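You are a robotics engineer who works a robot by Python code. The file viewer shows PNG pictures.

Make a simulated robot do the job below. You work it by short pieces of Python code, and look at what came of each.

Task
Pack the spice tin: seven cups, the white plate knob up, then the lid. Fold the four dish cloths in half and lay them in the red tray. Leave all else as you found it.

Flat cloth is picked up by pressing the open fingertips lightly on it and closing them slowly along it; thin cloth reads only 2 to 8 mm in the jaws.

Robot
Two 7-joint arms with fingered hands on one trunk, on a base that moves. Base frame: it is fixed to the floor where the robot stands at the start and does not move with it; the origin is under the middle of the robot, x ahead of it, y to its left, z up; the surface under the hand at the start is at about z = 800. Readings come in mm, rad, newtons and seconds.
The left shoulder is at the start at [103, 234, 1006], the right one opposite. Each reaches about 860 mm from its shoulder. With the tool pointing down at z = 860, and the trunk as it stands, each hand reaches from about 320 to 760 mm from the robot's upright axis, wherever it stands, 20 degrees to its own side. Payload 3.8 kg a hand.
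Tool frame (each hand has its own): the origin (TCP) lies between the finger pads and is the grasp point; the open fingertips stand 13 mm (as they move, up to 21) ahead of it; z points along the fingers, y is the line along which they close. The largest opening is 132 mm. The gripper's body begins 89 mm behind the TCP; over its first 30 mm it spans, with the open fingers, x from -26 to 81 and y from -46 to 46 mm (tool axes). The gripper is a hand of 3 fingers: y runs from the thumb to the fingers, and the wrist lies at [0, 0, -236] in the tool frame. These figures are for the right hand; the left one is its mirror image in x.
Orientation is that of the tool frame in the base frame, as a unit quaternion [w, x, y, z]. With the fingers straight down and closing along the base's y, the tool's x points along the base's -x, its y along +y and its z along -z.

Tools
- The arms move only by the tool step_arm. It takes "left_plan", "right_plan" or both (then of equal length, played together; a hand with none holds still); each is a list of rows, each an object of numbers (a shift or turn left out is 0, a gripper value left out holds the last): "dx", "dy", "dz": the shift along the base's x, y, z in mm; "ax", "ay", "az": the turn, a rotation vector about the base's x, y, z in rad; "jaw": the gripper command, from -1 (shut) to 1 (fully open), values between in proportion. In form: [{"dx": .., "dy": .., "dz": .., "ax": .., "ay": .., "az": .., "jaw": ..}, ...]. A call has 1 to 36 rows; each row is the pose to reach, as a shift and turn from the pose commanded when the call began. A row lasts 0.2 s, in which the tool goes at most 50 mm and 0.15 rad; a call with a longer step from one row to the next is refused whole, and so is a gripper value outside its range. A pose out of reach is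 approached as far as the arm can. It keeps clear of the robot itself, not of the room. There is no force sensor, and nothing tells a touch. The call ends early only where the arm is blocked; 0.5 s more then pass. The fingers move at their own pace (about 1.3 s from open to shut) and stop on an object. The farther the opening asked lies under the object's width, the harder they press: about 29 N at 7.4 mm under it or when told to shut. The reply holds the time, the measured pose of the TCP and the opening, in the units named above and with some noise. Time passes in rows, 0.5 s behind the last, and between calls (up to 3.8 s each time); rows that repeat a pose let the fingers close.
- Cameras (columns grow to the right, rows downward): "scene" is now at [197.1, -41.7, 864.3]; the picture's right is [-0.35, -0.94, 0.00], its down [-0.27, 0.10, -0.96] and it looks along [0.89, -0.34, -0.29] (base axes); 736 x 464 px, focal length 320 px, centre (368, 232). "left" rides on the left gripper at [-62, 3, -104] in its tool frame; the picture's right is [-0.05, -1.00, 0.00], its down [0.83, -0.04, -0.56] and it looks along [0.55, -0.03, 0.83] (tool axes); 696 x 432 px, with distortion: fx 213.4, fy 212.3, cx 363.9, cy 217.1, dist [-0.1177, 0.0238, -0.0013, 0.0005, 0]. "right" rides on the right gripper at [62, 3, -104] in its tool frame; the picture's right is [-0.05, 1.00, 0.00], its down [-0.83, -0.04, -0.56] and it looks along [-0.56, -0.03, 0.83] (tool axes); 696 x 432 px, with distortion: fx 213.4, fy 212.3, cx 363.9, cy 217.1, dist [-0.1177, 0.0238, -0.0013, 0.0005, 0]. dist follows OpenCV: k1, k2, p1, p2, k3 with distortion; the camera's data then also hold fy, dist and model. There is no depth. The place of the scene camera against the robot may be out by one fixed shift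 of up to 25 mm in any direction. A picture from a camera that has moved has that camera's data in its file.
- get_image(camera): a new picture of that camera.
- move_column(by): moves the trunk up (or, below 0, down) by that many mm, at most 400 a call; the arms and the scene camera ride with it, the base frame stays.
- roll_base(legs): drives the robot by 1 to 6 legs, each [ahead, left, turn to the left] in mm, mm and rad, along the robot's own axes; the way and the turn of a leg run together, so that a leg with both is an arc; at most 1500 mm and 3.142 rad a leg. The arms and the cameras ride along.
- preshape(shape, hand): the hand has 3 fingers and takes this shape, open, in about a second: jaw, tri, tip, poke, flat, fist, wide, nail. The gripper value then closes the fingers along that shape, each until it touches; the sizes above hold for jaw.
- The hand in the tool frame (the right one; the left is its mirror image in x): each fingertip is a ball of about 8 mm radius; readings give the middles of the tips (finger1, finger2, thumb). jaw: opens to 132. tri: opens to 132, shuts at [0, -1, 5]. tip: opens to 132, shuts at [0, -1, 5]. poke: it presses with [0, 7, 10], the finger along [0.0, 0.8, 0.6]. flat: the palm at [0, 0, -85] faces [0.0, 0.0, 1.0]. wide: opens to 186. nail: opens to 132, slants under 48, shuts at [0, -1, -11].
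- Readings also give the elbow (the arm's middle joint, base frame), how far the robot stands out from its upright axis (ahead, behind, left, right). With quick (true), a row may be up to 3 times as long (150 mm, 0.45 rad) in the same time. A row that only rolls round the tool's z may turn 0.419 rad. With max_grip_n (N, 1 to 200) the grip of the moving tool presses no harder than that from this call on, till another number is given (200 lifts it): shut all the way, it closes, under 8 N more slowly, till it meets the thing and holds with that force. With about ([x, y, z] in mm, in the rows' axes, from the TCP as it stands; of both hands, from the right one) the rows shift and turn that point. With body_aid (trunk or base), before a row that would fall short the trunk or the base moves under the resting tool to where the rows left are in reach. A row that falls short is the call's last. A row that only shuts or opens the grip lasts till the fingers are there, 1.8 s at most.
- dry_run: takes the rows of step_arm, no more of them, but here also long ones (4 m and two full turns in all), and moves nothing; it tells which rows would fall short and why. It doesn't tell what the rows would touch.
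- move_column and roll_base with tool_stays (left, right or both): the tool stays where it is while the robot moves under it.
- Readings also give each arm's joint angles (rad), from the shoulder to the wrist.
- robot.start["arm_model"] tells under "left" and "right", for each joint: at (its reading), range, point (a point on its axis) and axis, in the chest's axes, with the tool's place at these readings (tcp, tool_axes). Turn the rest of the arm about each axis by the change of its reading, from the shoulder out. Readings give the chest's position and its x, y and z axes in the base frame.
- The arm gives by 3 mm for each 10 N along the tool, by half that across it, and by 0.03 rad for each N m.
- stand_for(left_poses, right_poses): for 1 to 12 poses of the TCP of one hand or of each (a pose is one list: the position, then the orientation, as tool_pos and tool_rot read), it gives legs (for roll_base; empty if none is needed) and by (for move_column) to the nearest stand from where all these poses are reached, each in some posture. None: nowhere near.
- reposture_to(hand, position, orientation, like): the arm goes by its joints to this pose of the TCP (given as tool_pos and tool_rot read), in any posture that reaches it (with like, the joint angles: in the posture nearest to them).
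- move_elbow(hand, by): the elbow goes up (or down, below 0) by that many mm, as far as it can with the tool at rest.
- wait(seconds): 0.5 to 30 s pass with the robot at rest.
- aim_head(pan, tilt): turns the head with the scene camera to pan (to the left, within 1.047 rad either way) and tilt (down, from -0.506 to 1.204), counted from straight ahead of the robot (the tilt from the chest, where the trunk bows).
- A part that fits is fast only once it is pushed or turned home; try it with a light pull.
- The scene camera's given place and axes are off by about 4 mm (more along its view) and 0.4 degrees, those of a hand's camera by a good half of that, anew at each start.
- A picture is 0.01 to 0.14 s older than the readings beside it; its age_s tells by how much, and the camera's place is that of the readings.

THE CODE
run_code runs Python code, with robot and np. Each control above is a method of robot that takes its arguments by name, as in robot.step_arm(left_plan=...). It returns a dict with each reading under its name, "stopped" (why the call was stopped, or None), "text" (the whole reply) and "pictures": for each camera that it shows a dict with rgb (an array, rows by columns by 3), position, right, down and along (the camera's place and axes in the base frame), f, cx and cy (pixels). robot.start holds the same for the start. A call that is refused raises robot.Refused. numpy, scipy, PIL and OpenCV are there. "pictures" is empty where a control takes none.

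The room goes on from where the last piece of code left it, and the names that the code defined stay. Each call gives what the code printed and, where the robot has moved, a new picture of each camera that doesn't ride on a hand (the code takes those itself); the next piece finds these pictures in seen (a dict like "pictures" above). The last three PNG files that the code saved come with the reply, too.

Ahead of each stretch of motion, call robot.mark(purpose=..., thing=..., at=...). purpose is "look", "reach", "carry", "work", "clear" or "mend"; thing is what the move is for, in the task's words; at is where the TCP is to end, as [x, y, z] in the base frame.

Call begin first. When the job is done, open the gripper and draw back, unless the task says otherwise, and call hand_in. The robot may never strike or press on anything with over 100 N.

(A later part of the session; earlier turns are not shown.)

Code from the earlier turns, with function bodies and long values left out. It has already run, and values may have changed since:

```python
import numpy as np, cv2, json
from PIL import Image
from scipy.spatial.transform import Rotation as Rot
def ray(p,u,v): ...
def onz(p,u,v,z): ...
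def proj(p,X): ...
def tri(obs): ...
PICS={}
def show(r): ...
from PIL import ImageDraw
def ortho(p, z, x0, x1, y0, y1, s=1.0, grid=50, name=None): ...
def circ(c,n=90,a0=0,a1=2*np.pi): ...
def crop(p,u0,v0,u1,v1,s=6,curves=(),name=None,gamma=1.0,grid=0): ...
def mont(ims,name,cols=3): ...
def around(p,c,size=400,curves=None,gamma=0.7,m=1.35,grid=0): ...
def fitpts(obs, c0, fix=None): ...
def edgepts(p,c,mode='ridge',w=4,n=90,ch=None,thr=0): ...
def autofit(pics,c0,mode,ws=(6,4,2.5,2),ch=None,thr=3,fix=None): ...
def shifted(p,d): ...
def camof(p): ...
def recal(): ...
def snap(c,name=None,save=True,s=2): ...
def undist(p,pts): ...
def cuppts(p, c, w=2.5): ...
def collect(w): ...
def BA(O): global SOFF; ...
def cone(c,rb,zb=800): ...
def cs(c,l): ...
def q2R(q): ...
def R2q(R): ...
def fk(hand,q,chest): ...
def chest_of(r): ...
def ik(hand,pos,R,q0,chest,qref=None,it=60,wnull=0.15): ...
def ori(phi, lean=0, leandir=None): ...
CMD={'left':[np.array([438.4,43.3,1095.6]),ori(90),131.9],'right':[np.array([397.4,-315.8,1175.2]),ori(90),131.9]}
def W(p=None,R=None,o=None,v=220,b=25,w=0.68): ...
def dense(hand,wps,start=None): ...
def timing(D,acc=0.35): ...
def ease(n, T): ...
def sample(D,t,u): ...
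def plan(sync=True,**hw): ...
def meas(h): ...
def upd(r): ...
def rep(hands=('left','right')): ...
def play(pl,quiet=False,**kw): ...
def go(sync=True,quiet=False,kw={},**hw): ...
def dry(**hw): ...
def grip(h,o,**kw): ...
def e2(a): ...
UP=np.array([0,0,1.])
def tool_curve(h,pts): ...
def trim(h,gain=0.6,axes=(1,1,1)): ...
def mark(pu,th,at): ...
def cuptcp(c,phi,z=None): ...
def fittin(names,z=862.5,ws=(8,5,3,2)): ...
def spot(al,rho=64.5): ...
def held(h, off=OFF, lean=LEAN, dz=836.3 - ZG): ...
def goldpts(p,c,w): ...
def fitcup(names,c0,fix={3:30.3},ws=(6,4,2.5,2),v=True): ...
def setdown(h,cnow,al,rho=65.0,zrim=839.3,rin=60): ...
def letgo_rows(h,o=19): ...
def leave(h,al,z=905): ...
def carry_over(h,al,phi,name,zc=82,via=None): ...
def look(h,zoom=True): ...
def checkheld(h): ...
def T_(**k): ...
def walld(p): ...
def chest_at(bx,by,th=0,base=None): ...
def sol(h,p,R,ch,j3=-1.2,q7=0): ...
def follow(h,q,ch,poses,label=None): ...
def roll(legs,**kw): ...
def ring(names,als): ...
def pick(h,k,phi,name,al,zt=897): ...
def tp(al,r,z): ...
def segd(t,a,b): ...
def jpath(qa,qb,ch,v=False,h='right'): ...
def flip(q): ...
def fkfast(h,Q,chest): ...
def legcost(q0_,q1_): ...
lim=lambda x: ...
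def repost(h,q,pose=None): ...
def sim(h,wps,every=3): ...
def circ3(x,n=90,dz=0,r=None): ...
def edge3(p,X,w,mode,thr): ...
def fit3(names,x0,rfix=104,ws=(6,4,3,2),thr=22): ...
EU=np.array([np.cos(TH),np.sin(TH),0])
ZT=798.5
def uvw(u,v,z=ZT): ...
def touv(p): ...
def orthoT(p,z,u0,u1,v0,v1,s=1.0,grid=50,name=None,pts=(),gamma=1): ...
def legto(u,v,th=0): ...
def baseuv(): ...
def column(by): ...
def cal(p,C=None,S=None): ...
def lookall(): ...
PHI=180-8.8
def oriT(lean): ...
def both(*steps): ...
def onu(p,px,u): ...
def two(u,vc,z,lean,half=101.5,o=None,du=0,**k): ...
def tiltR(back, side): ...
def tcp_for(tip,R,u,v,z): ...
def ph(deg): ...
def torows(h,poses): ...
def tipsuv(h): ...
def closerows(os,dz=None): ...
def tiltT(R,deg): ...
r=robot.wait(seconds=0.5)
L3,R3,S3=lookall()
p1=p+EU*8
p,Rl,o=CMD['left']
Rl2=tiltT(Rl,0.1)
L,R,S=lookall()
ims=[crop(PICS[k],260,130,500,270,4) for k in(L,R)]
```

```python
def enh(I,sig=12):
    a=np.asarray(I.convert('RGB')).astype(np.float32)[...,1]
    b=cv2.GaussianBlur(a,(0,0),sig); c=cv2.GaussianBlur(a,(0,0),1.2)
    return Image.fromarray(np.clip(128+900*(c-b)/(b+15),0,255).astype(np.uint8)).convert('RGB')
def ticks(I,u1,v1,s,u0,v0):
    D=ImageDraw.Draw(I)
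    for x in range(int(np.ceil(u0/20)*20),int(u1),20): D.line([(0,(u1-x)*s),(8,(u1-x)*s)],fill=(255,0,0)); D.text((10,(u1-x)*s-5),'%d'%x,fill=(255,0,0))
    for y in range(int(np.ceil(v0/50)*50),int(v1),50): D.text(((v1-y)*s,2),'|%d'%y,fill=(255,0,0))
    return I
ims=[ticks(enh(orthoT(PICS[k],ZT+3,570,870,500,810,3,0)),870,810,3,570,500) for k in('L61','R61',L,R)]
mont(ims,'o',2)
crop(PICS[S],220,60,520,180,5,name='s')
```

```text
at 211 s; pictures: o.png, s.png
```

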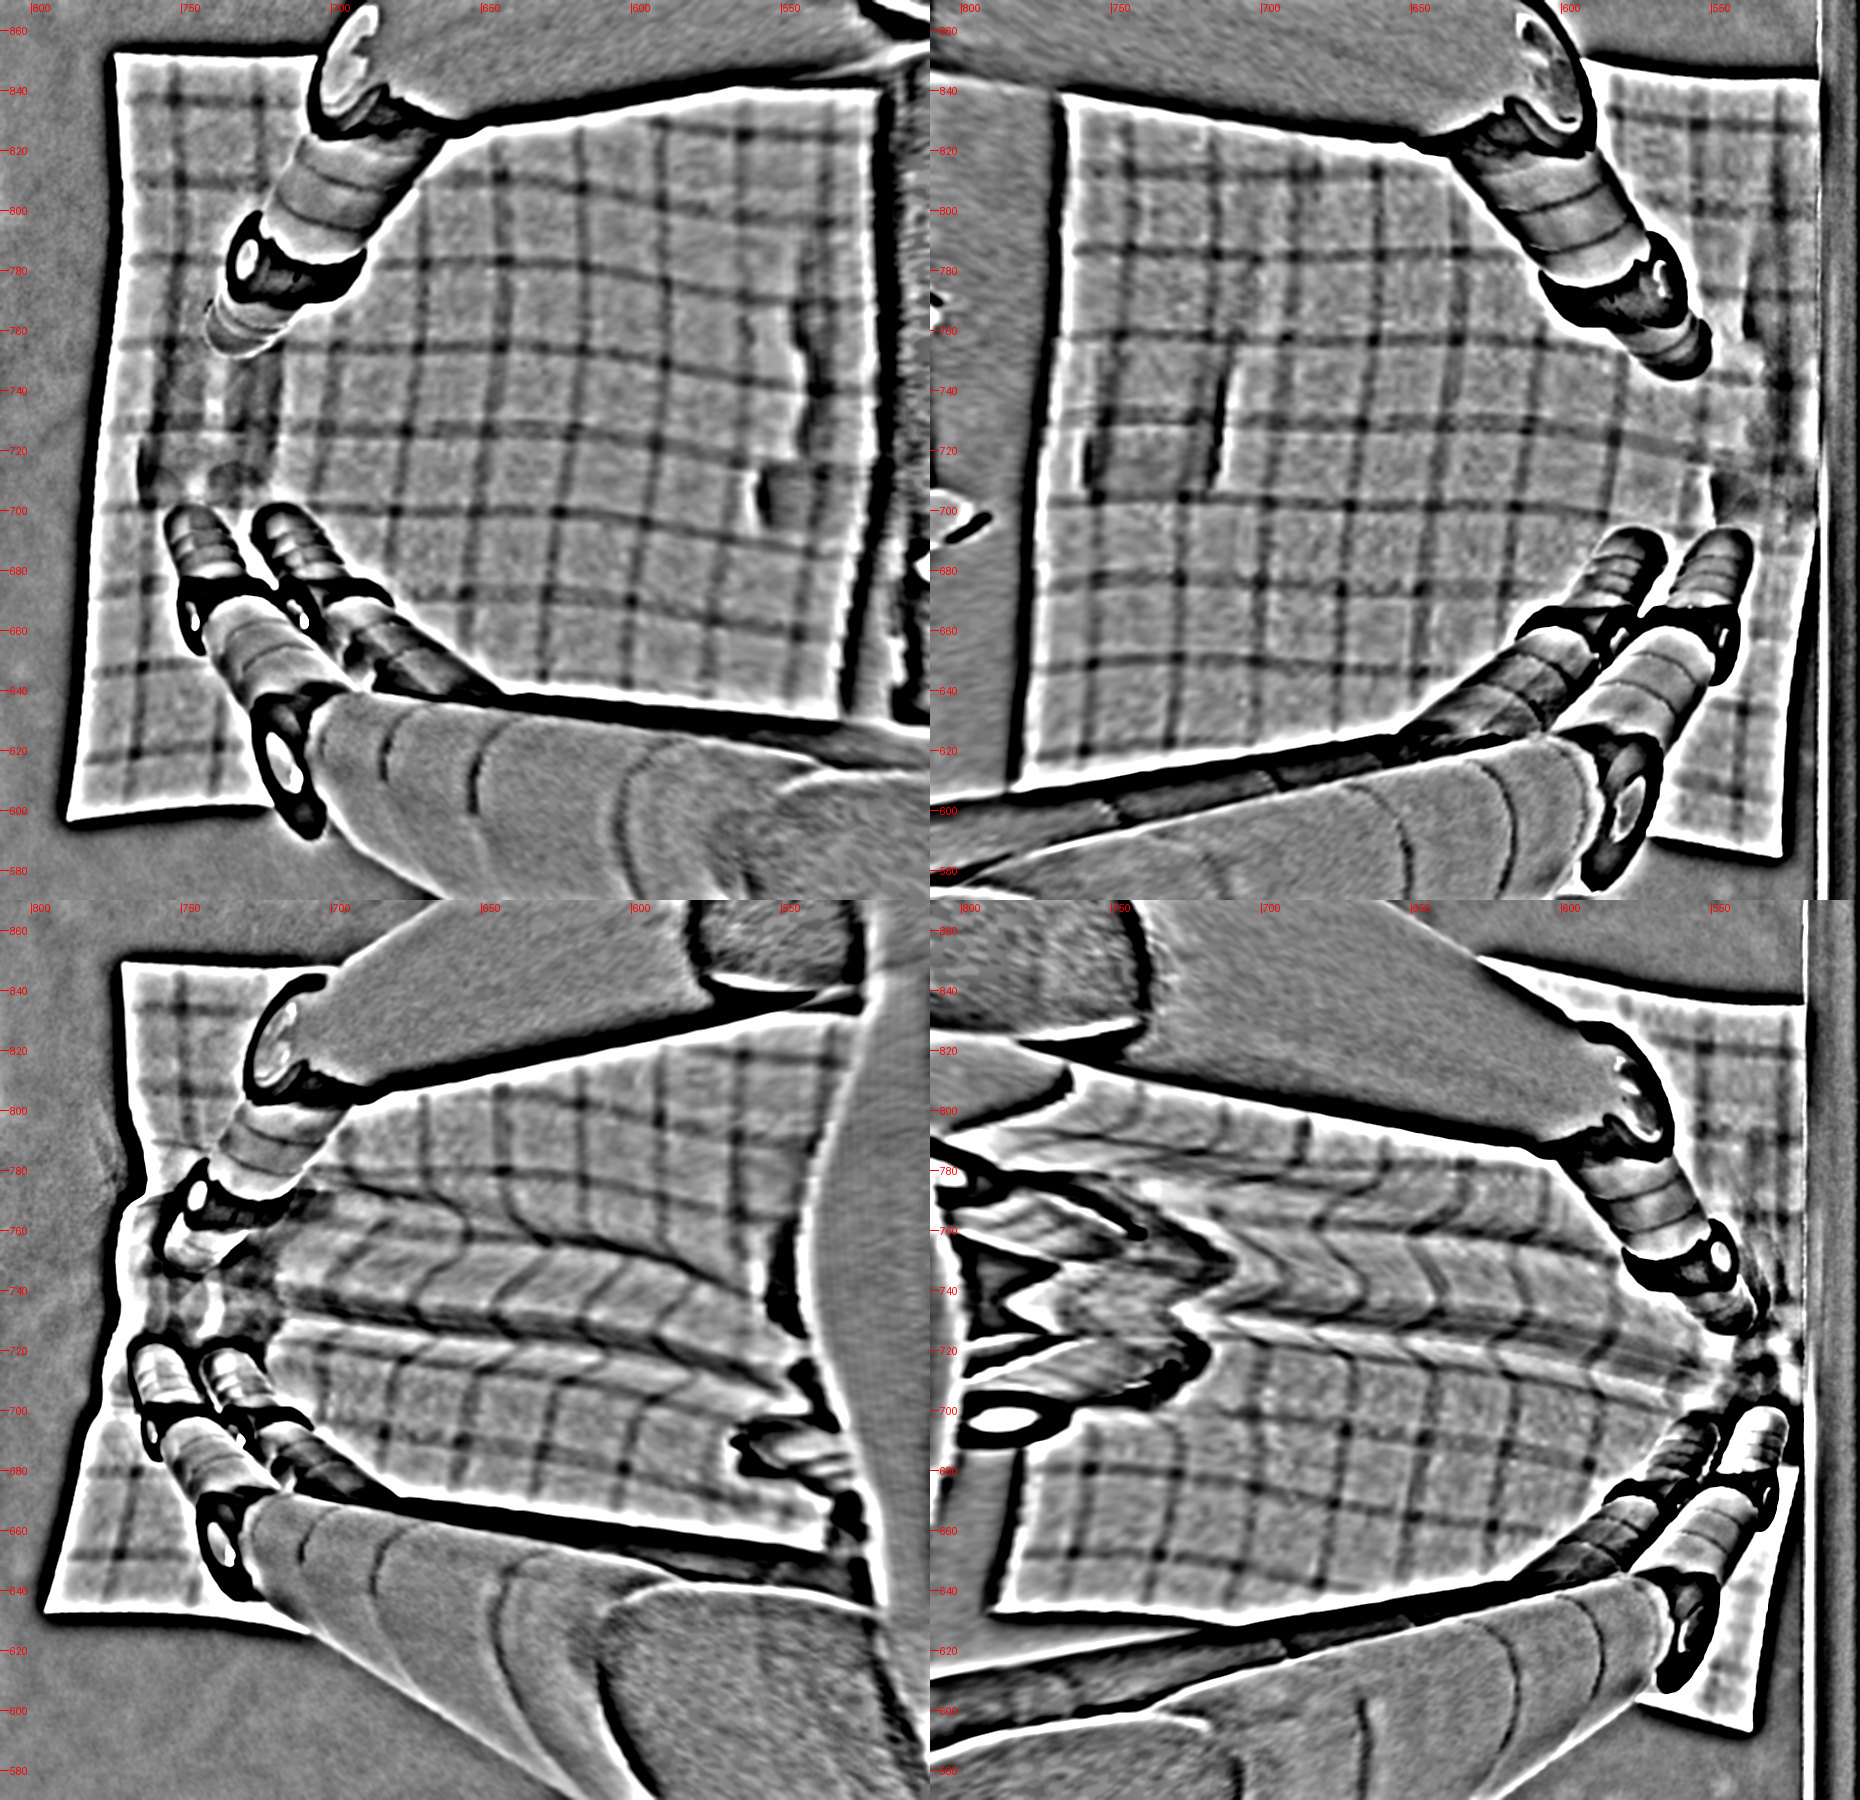

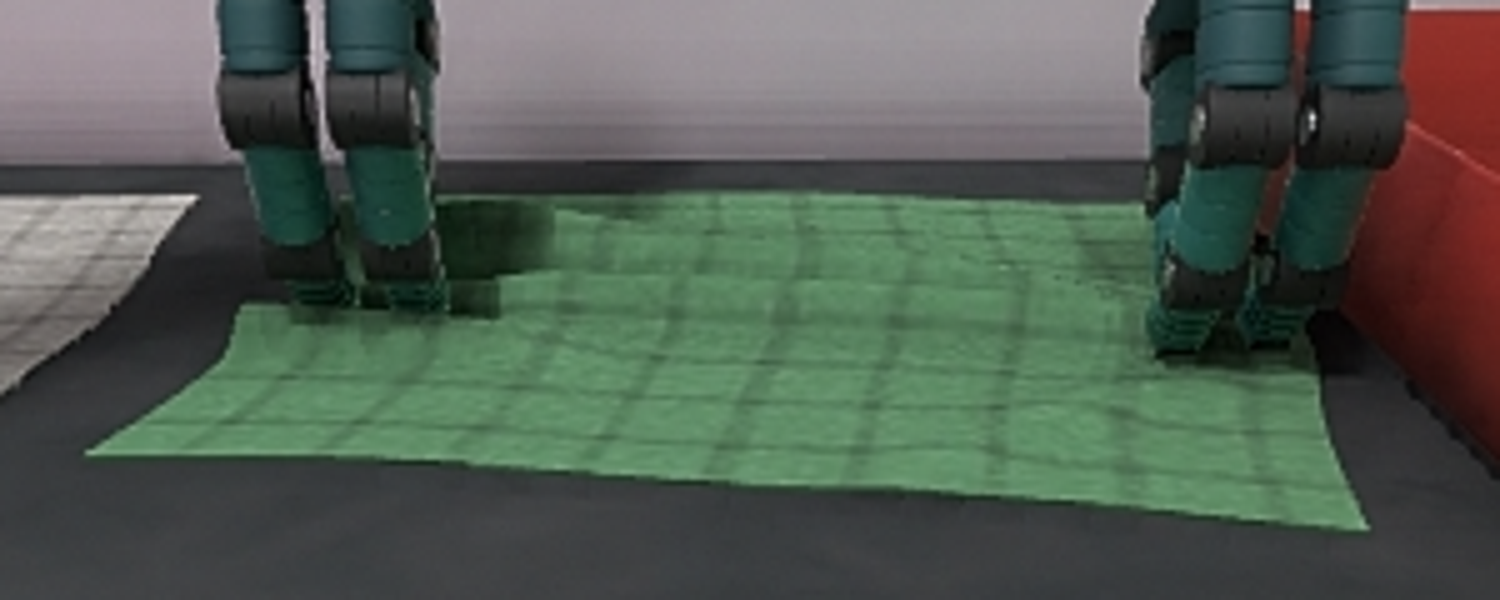

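```python
pl={}
for h,os in(('left',[17,12,6,0]),('right',[20,13,6,0])):
    p,Rr_,o=CMD[h]; pl[h]=[(p+UP*dz,Rr_,o) for o,dz in zip(os,[0,0.3,0.6,1.0])]
play(pl)
L,R,S=lookall()
ims=[orthoT(PICS[k],ZT+2,560,880,490,810,2.6,50) for k in(L,R)]
mont(ims,'o',2)
ims=[crop(PICS[k],260,130,500,270,4) for k in(L,R)]
mont(ims,'c',2)
```

```text
left pos [839.1 624.2 813. ] err [-0.4 -3.8  1.6] rerr [0.005 0.006 0.001] open 7.7 elbow [621.8, 826.7, 1067.5] q [1.765, 0.55, -1.194, 0.874, -1.709, 1.534, 0.691] tips [[-11.9, 8.4, 3.1], [11.8, 5.5, 3.1], [0.1, -4.6, -0.2]]
right pos [788.7 423.4 812.5] err [-2.3 -2.6  2.4] rerr [-0.     0.001  0.001] open 6.2 elbow [533.2, 276.3, 1061.4] q [1.717, 0.627, -1.155, 1.047, 1.407, -1.555, -2.372] tips [[11.4, 5.6, 3.4], [-12.0, 6.0, 3.1], [-0.2, -6.2, 0.9]]
t 213.3 stopped None out [696.0, 280.0, 335.0, 364.0] chest [221.7, 621.0, 1107.0] base [190.8, 625.3, -0.154]
at 213 s; pictures: scene, o.png, c.png
```

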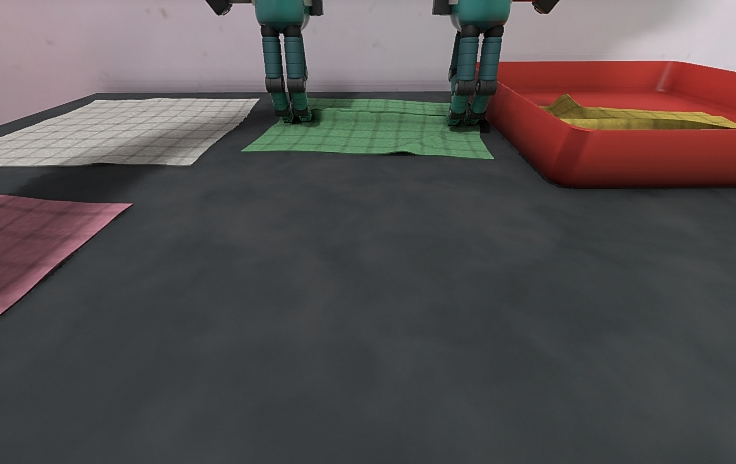

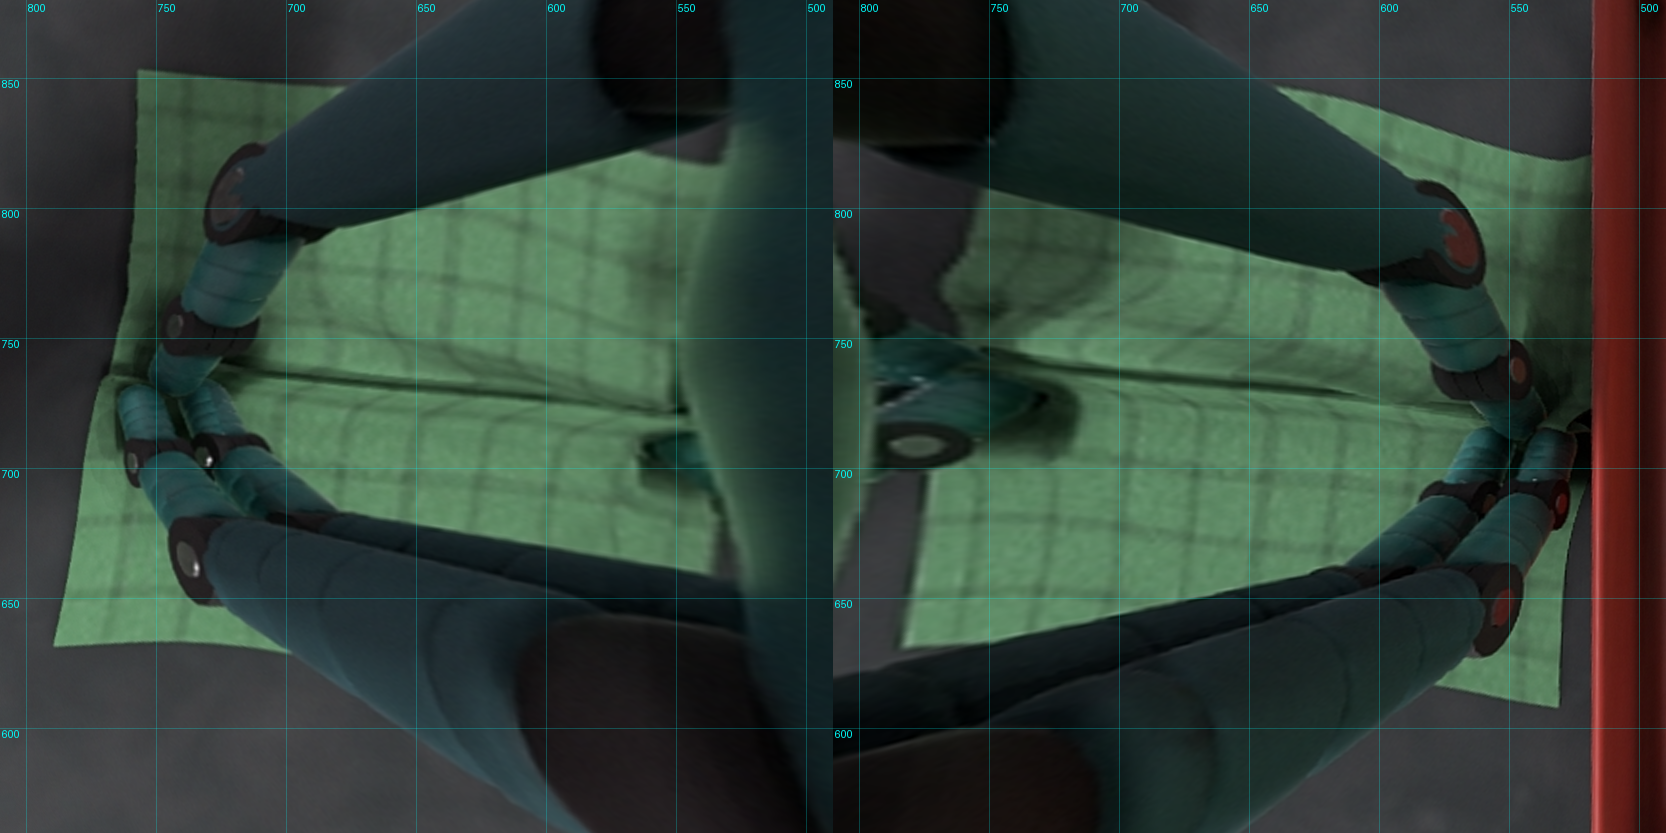

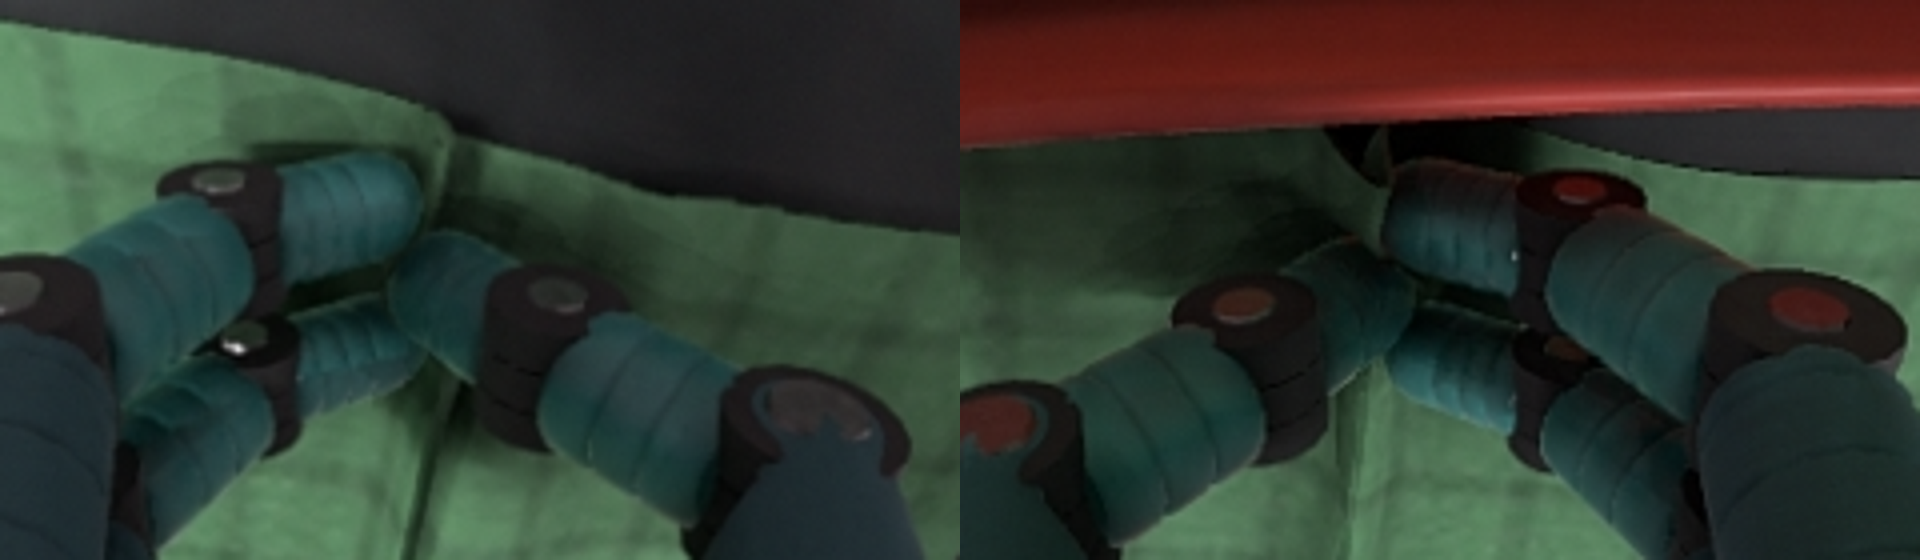

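```python
mark('work','green dish cloth: fold in half',uvw(715,645,965))
pl_,pr_=CMD['left'][0],CMD['right'][0]
print(touv(meas('left')[0]),touv(meas('right')[0]))
go(left=[W(uvw(733,747.5,835),ori(PHI),v=45,b=5),W(uvw(729,748,880),ori(PHI),v=90)],right=[W(uvw(716.5,542,835),ori(PHI),v=45,b=5),W(uvw(718,542,880),ori(PHI),v=90)])
L,R,S=lookall()
mont([Image.fromarray(PICS[k]['rgb']) for k in (L,R)],'m',2)
```

```text
[733.7287 745.2226] [714.6415 539.0758]
left pos [836.3 624.6 880. ] err [ 1.4 -3.1  0. ] rerr [0.006 0.002 0.001] open 6.3 elbow [627.2, 837.0, 1102.3] q [1.85, 0.613, -1.162, 0.965, -1.667, 1.635, 0.742] tips [[-12.4, 7.1, 3.6], [11.8, 5.5, 3.1], [0.1, -4.6, -0.2]]
right pos [792.3 424.6 881.9] err [-0.2 -1.2  1.9] rerr [0.    0.003 0.004] open 5.0 elbow [535.0, 273.5, 1097.6] q [1.82, 0.667, -1.134, 1.077, 1.466, -1.651, -2.354] tips [[11.9, 5.3, 3.1], [-12.3, 4.9, 2.6], [-0.2, -6.2, 0.9]]
t 215.2 stopped None out [692.0, 280.0, 348.0, 368.0] chest [223.1, 620.3, 1107.0] base [190.8, 625.3, -0.154]
at 215 s; pictures: scene, m.png
```

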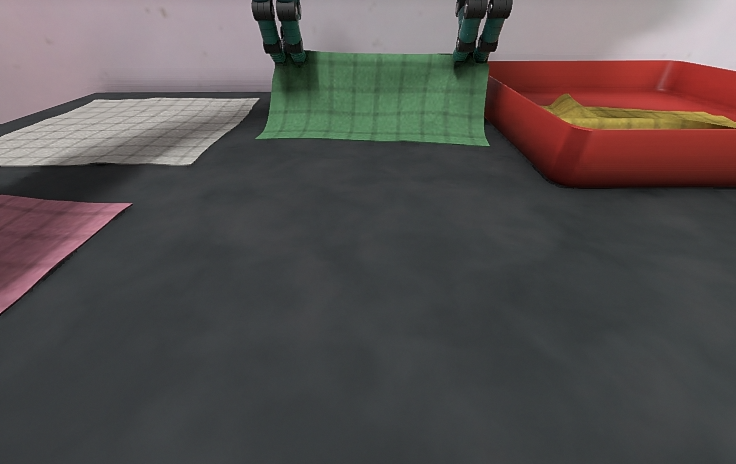

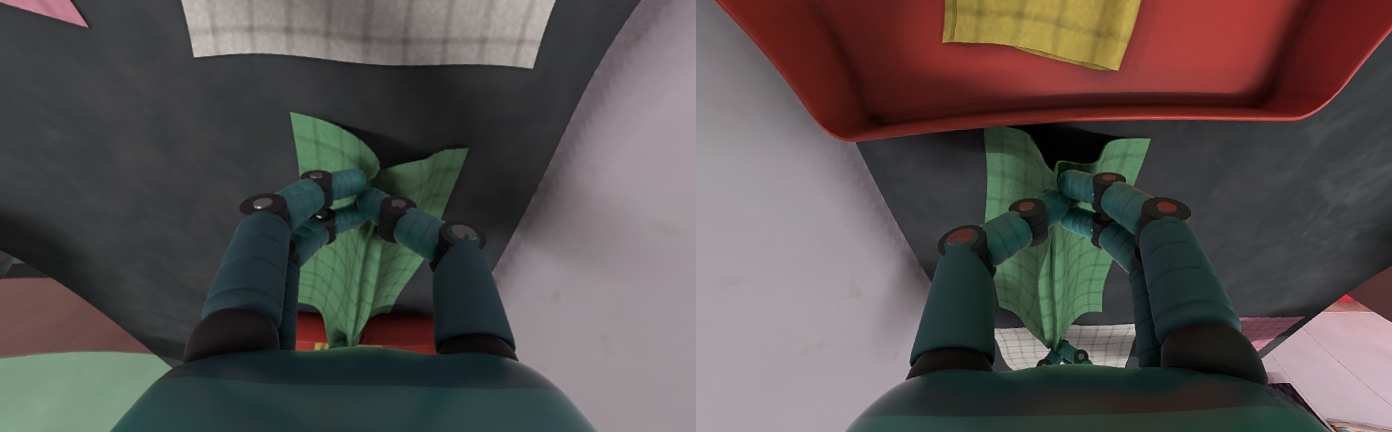

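```python
mark('carry','green dish cloth',uvw(740,645,1010))
go(**both(two(730,645,950,8,half=102.5,v=130,b=30),two(745,645,1010,28,half=102.5,v=150)))
L,R,S=lookall()
mont([Image.fromarray(PICS[k]['rgb']) for k in (L,R)],'m',2)
print(baseuv())
```

```text
left pos [ 851.8  624.7 1010.6] err [ 1.2 -0.   0.6] rerr [ 0.     0.012 -0.001] open 6.2 elbow [617.0, 903.9, 1157.4] q [1.953, 0.86, -1.122, 1.485, -1.89, 1.536, 1.042] tips [[-12.4, 7.1, 3.6], [11.8, 5.5, 3.1], [0.1, -4.6, -0.2]]
right pos [ 819.3  421.1 1009.7] err [ 0.1 -1.  -0.3] rerr [0.005 0.001 0.003] open 4.9 elbow [511.7, 220.4, 1153.1] q [1.93, 0.88, -1.1, 1.511, 1.237, -1.534, -2.107] tips [[11.9, 5.3, 3.1], [-12.3, 4.9, 2.6], [-0.1, -4.9, 1.1]]
t 217.2 stopped None out [686.0, 280.0, 411.0, 420.0] chest [223.2, 620.2, 1106.9] base [190.8, 625.3, -0.154]
[ 92.9 647.1  -0. ]
at 218 s; pictures: scene, m.png
```

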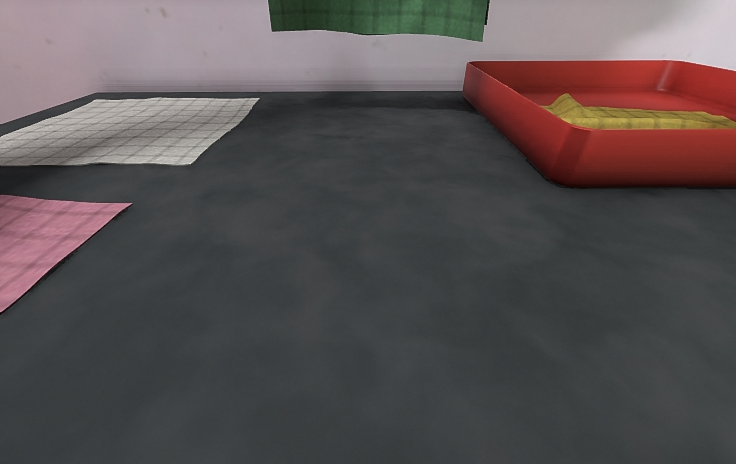

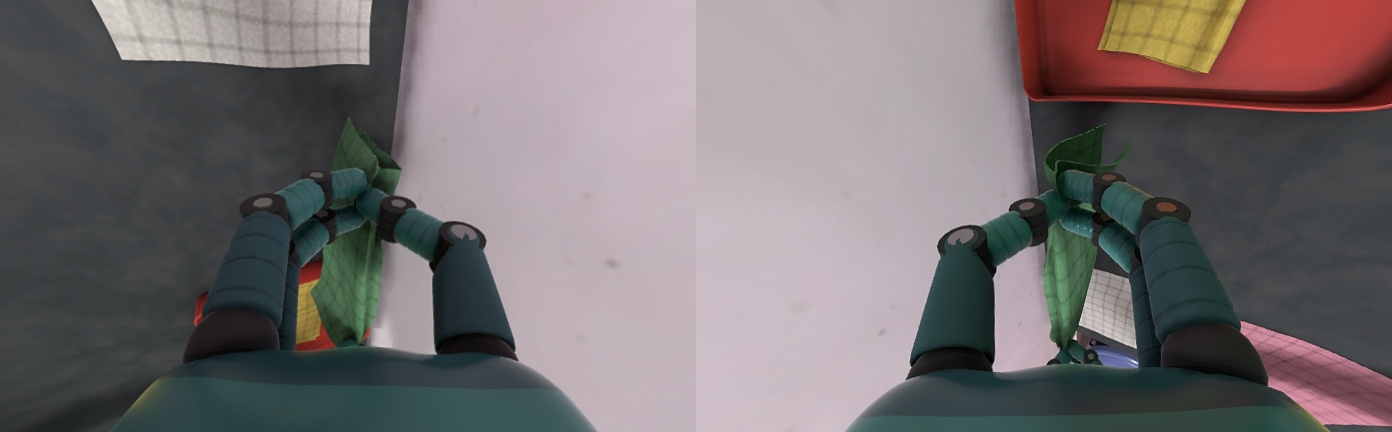

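```python
mark('carry','green dish cloth',uvw(745,333,1010))
roll([legto(92,335)])
print(baseuv(),touv(meas('left')[0]),touv(meas('right')[0]))
L,R,S=lookall()
mont([Image.fromarray(PICS[k]['rgb']) for k in (L,R,'L48','R48')],'m',2)
mont([crop(PICS[k],180,0,560,220,2.5) for k in (S,'S48')],'c',2)
```

```text
left pos [ 802.3  313.3 1008.4] err [ 0.   0.  -0.8] rerr [-0.001  0.012  0.   ] open 6.2 elbow [568.1, 595.4, 1154.2] q [1.951, 0.86, -1.122, 1.489, -1.892, 1.534, 1.044] tips [[-12.4, 7.1, 3.6], [11.8, 5.5, 3.1], [0.1, -4.6, -0.2]]
right pos [ 771.1  109.6 1008.7] err [ 0.   0.  -0.6] rerr [0.006 0.003 0.   ] open 4.9 elbow [464.9, -88.9, 1152.1] q [1.929, 0.881, -1.1, 1.513, 1.239, -1.536, -2.107] tips [[11.9, 5.3, 3.1], [-12.3, 4.9, 2.6], [-0.1, -4.9, 1.1]]
t 221.1 stopped None out [686.0, 280.0, 410.0, 421.0] chest [173.4, 308.9, 1107.5] base [141.6, 313.8, -0.153]
[ 91.9 331.8   0. ] [744.9252 432.3525] [745.2557 226.2772]
Traceback (most recent call last):
  File "code101", line 6, in <module>
    mont([crop(PICS[k],180,0,560,220,2.5) for k in (S,'S48')],'c',2)
          ~~~~^^^^^^^^^^^^^^^^^^^^^^^^^^^
  File "code5", line 10, in crop
    I=Image.fromarray(im).crop((u0,v0,u1,v1)).resize(((u1-u0)*s,(v1-v0)*s),Image.BICUBIC)
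TypeError: 'float' object cannot be interpreted as an integer
at 222 s; pictures: scene, m.png
```

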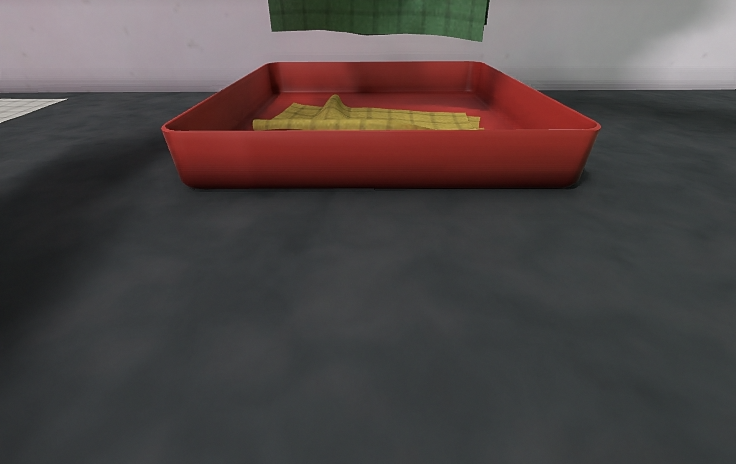

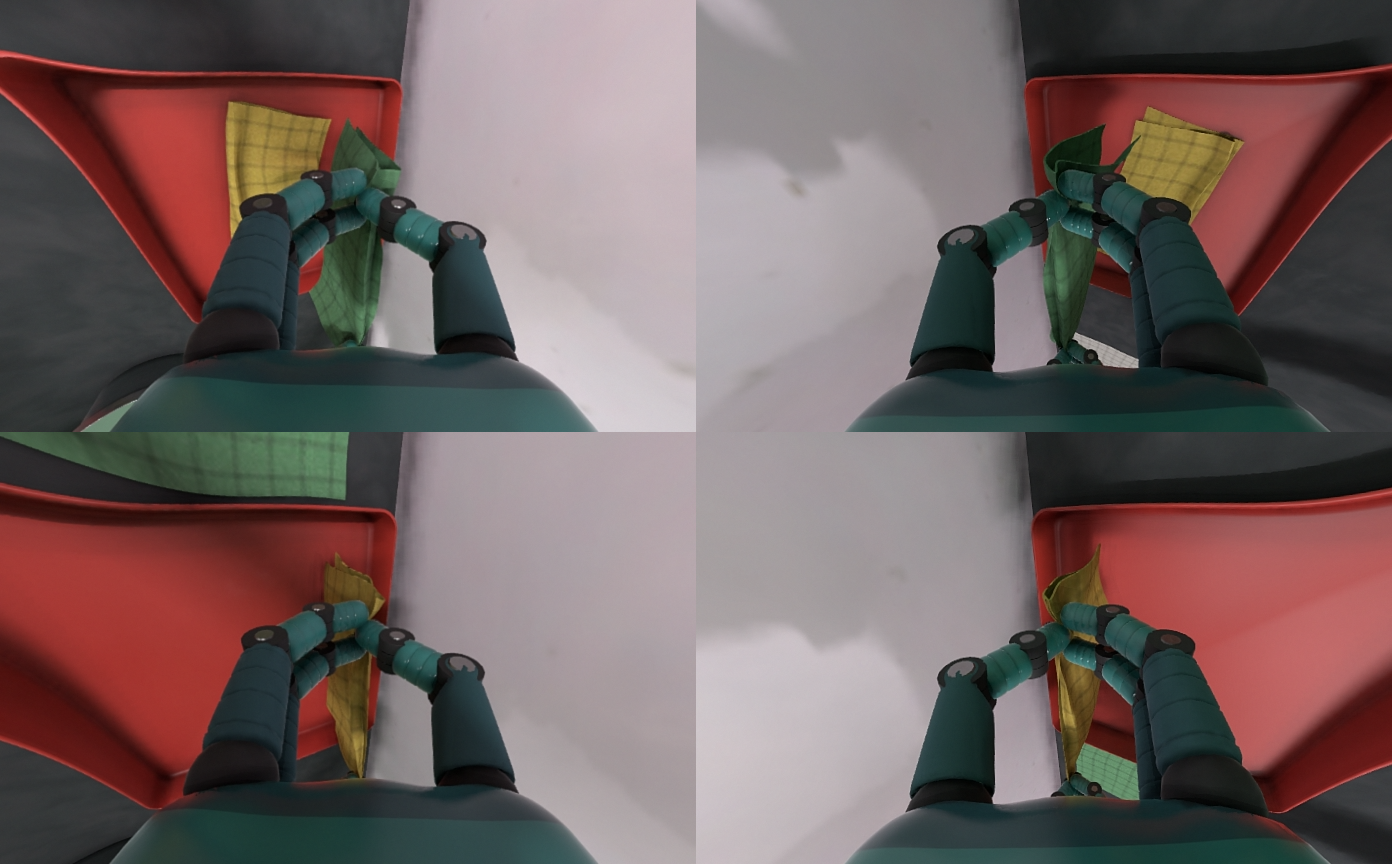

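```python
mont([crop(PICS[L],290,90,430,220,6,grid=10),crop(PICS[R],330,90,470,220,6,grid=10),crop(PICS[S],250,0,320,60,12,grid=10),crop(PICS[S],440,0,510,60,12,grid=10)],'c',2)
mont([orthoT(PICS[k],806,540,890,150,510,2,50) for k in(L,R)],'o',2)
```

```text
at 222 s; pictures: c.png, o.png
```

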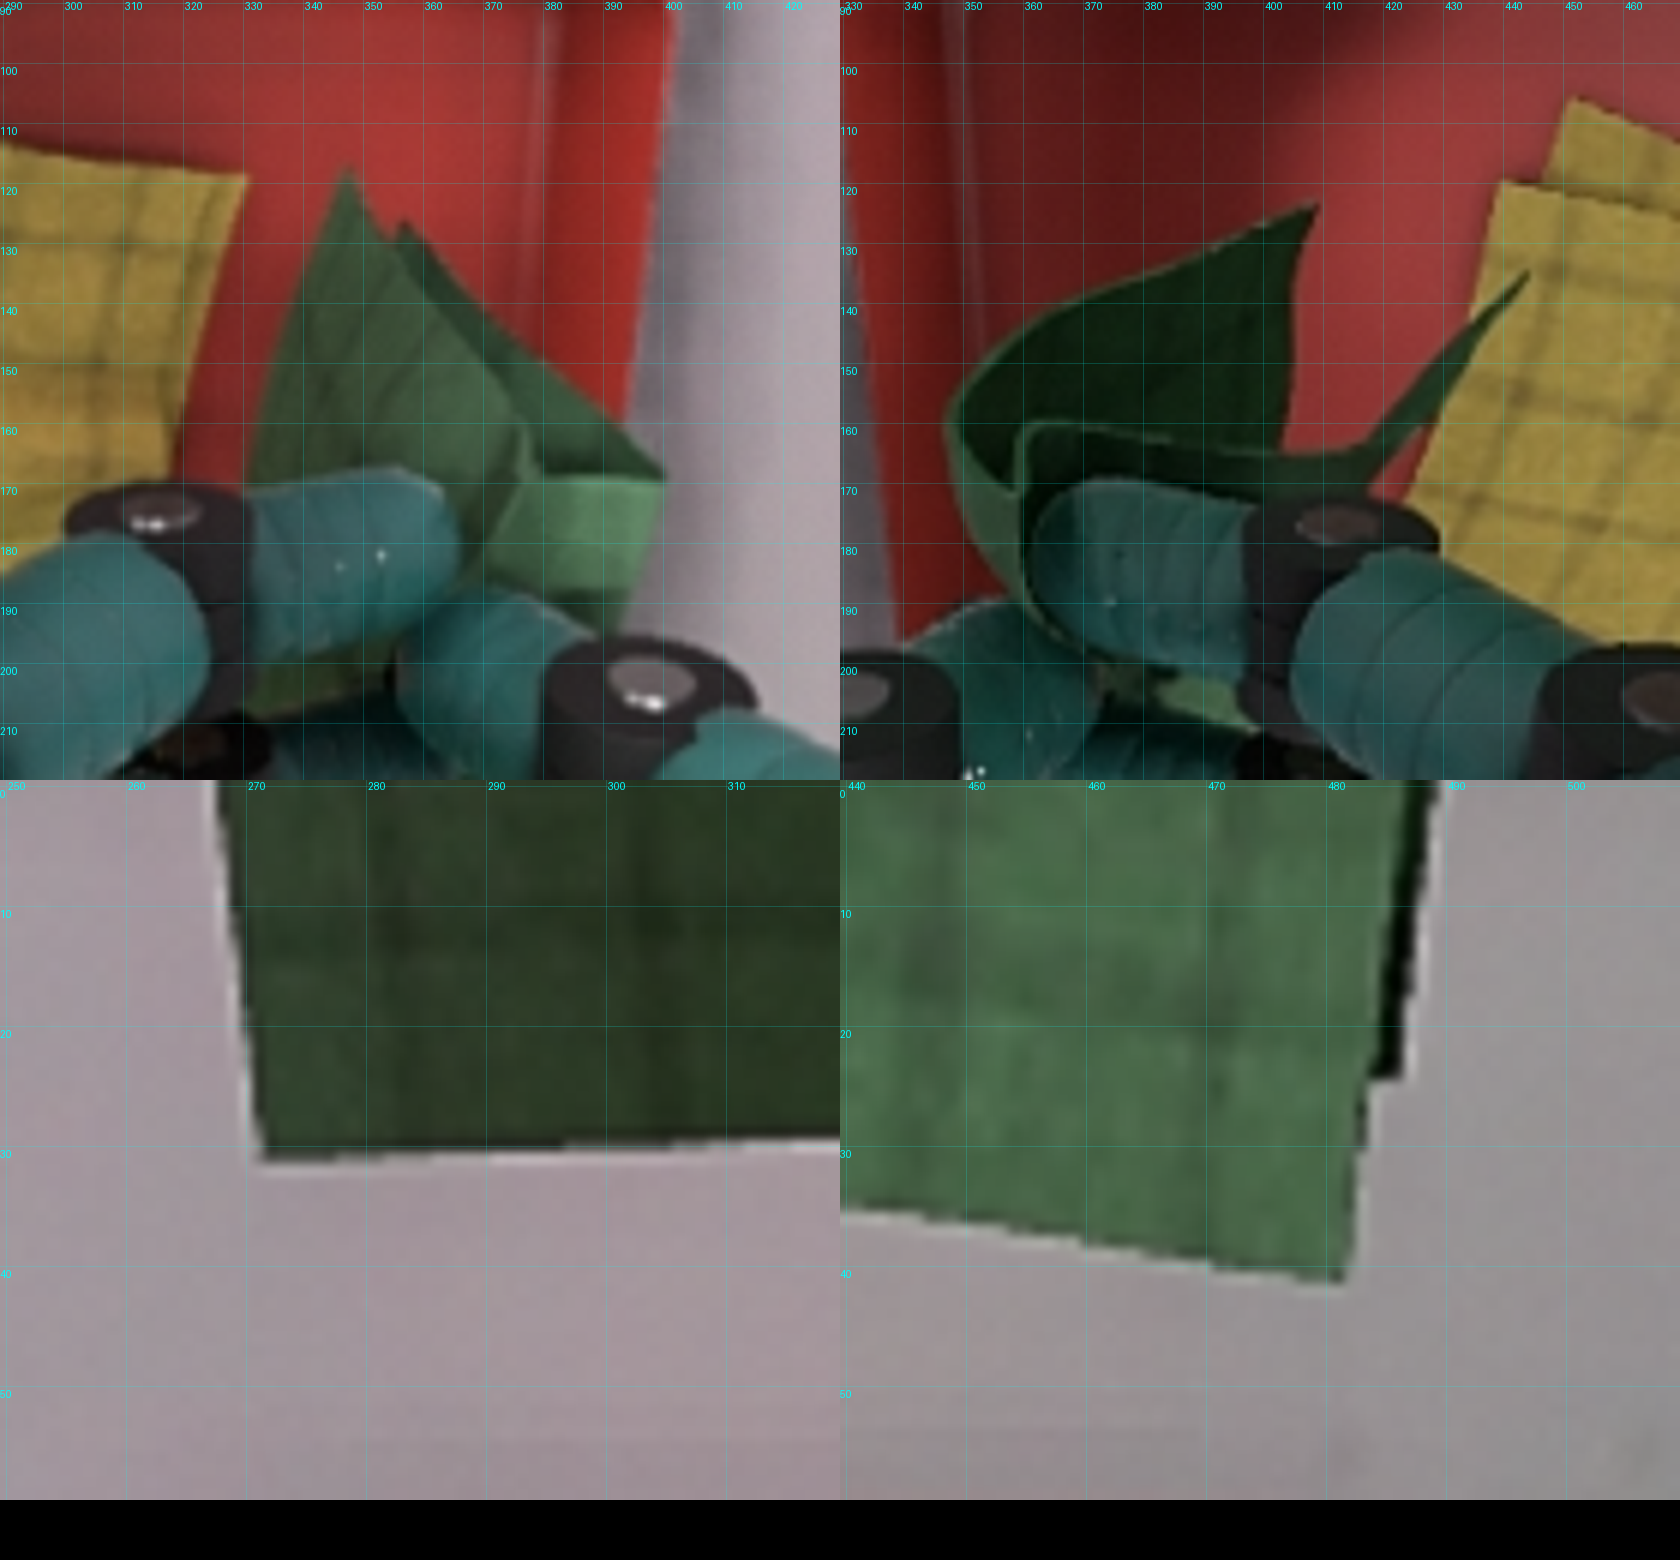

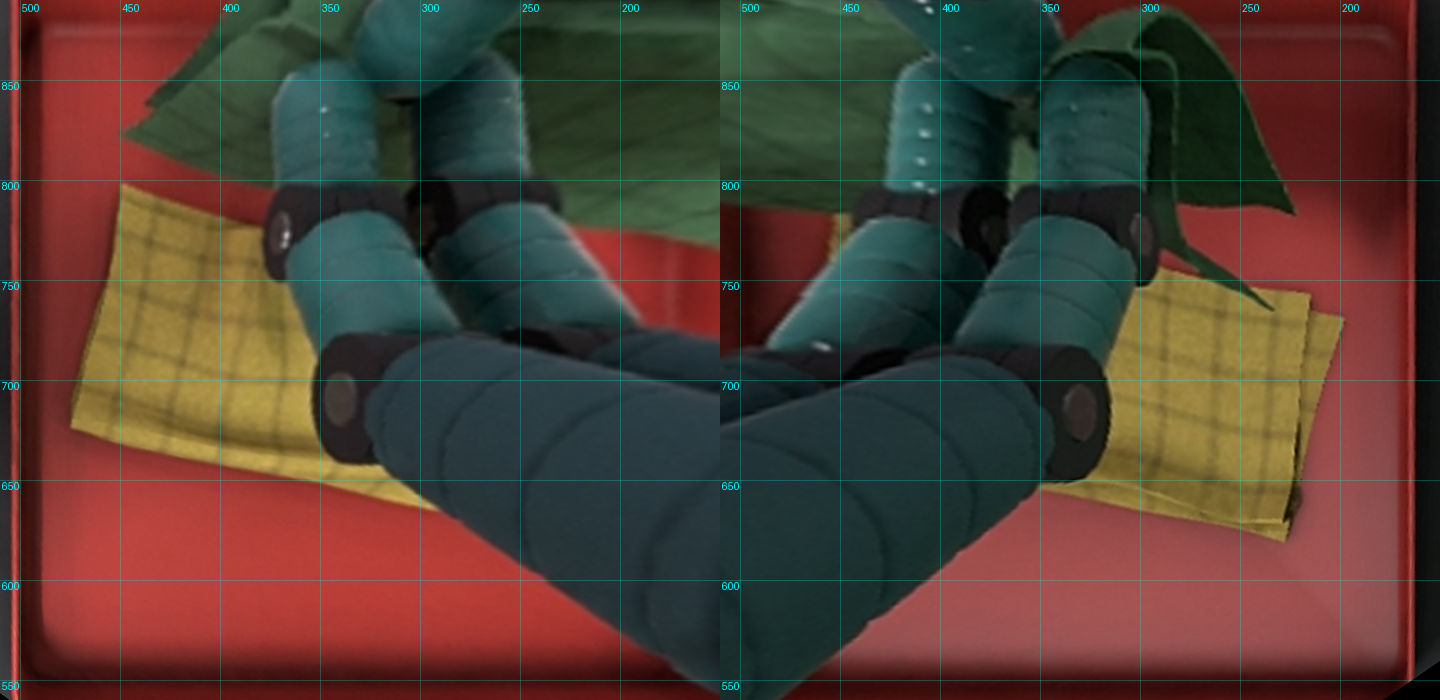

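```python
for nm,obs in dict(nl=[(PICS[L],347,117),(PICS[S],270.7,30.7)],nr=[(PICS[R],444,134),(PICS[S],481,41)],fr=[(PICS[R],409,123),(PICS[S],485.8,24)]).items():
    X,e=tri(obs); print(nm,touv(X).round(1),X[2].round(1),np.round(e,1))
for k,px in((L,(356,126)),):
    for z in(890,895,900,905,910): print(z,touv(onz(PICS[k],*px,z)) if True else 0)
```

```text
nl [784.2 464.2] 893.7 [0.4 0.4]
nr [724.3 214.8] 887.0 [0.6 0.6]
fr [754.1 204. ] 901.6 [0.1 0.1]
890 [796.1107 454.7663]
895 [793.6762 455.7511]
900 [791.2417 456.7359]
905 [788.8071 457.7208]
910 [786.3726 458.7056]
at 222 s; pictures: none, as the robot has not moved
```

```python
def oriY(lean,yaw): return Rot.from_rotvec([0,0,np.radians(yaw)])*oriT(lean)
def pair(ul,zl,ur,zr,vc,lean,yaw=0,span=205,o=None,**k):
    dv=np.sqrt(span**2-(ul-ur)**2-(zl-zr)**2)/2
    return dict(left=W(uvw(ul,vc+dv,zl),oriY(lean,yaw),o,**k),right=W(uvw(ur,vc-dv,zr),oriY(lean,yaw),o,**k))
steps=[pair(765,960,792,960,334,28,2,v=130,b=20),
       pair(762,926,786,929,334,28,2,v=90,b=10),
       pair(740,905,745,916,334,26,0,v=90,b=15),
       pair(712,874,700,881,334,22,-3,v=100,b=15),
       pair(689,847,668,848,334,17,-6,v=90,b=10),
       pair(677,832,652,831,334,15,-7,v=50)]
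print(dry(**both(*steps)))
```

```text
16 rows: every row is in reach
None
at 222 s; pictures: scene
```

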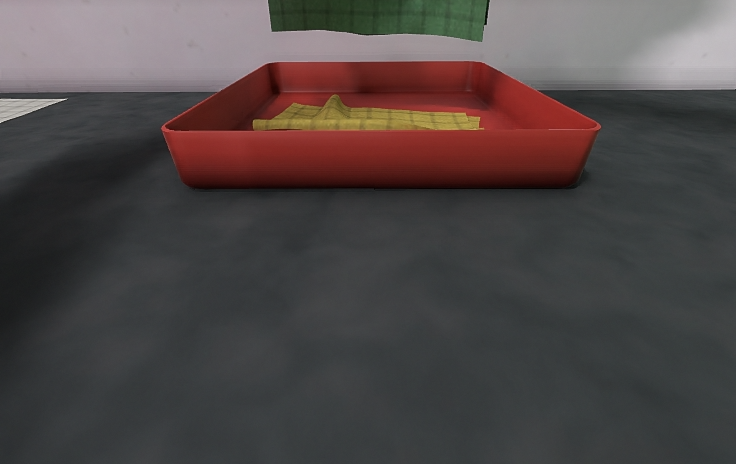

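```python
mark('carry','green dish cloth: lay it in the red tray',uvw(665,334,832))
go(**both(*steps[:4]))
L,R,S=lookall()
mont([crop(PICS[L],220,60,540,360,3),crop(PICS[R],220,60,540,360,3)],'c',2)
crop(PICS[S],200,0,560,160,4,name='s')
```

```text
left pos [768.7 324.2 874.1] err [-1.7  2.   0.1] rerr [ 0.004  0.012 -0.001] open 6.5 elbow [568.6, 616.8, 1091.8] q [1.733, 0.864, -1.187, 1.606, -1.96, 1.405, 1.082] tips [[-12.4, 7.1, 3.6], [11.8, 5.5, 3.1], [0.1, -4.6, -0.2]]
right pos [726.5 123.4 881.4] err [-0.7  1.5  0.4] rerr [ 0.003  0.003 -0.003] open 4.9 elbow [462.4, -95.4, 1089.1] q [1.724, 0.852, -1.155, 1.66, 1.141, -1.491, -1.902] tips [[11.9, 5.3, 3.1], [-12.3, 4.9, 2.6], [-0.1, -4.9, 1.1]]
t 224.6 stopped None out [658.0, 280.0, 427.0, 424.0] chest [174.0, 309.4, 1105.1] base [141.6, 314.2, -0.153]
at 227 s; pictures: scene, c.png, s.png
```

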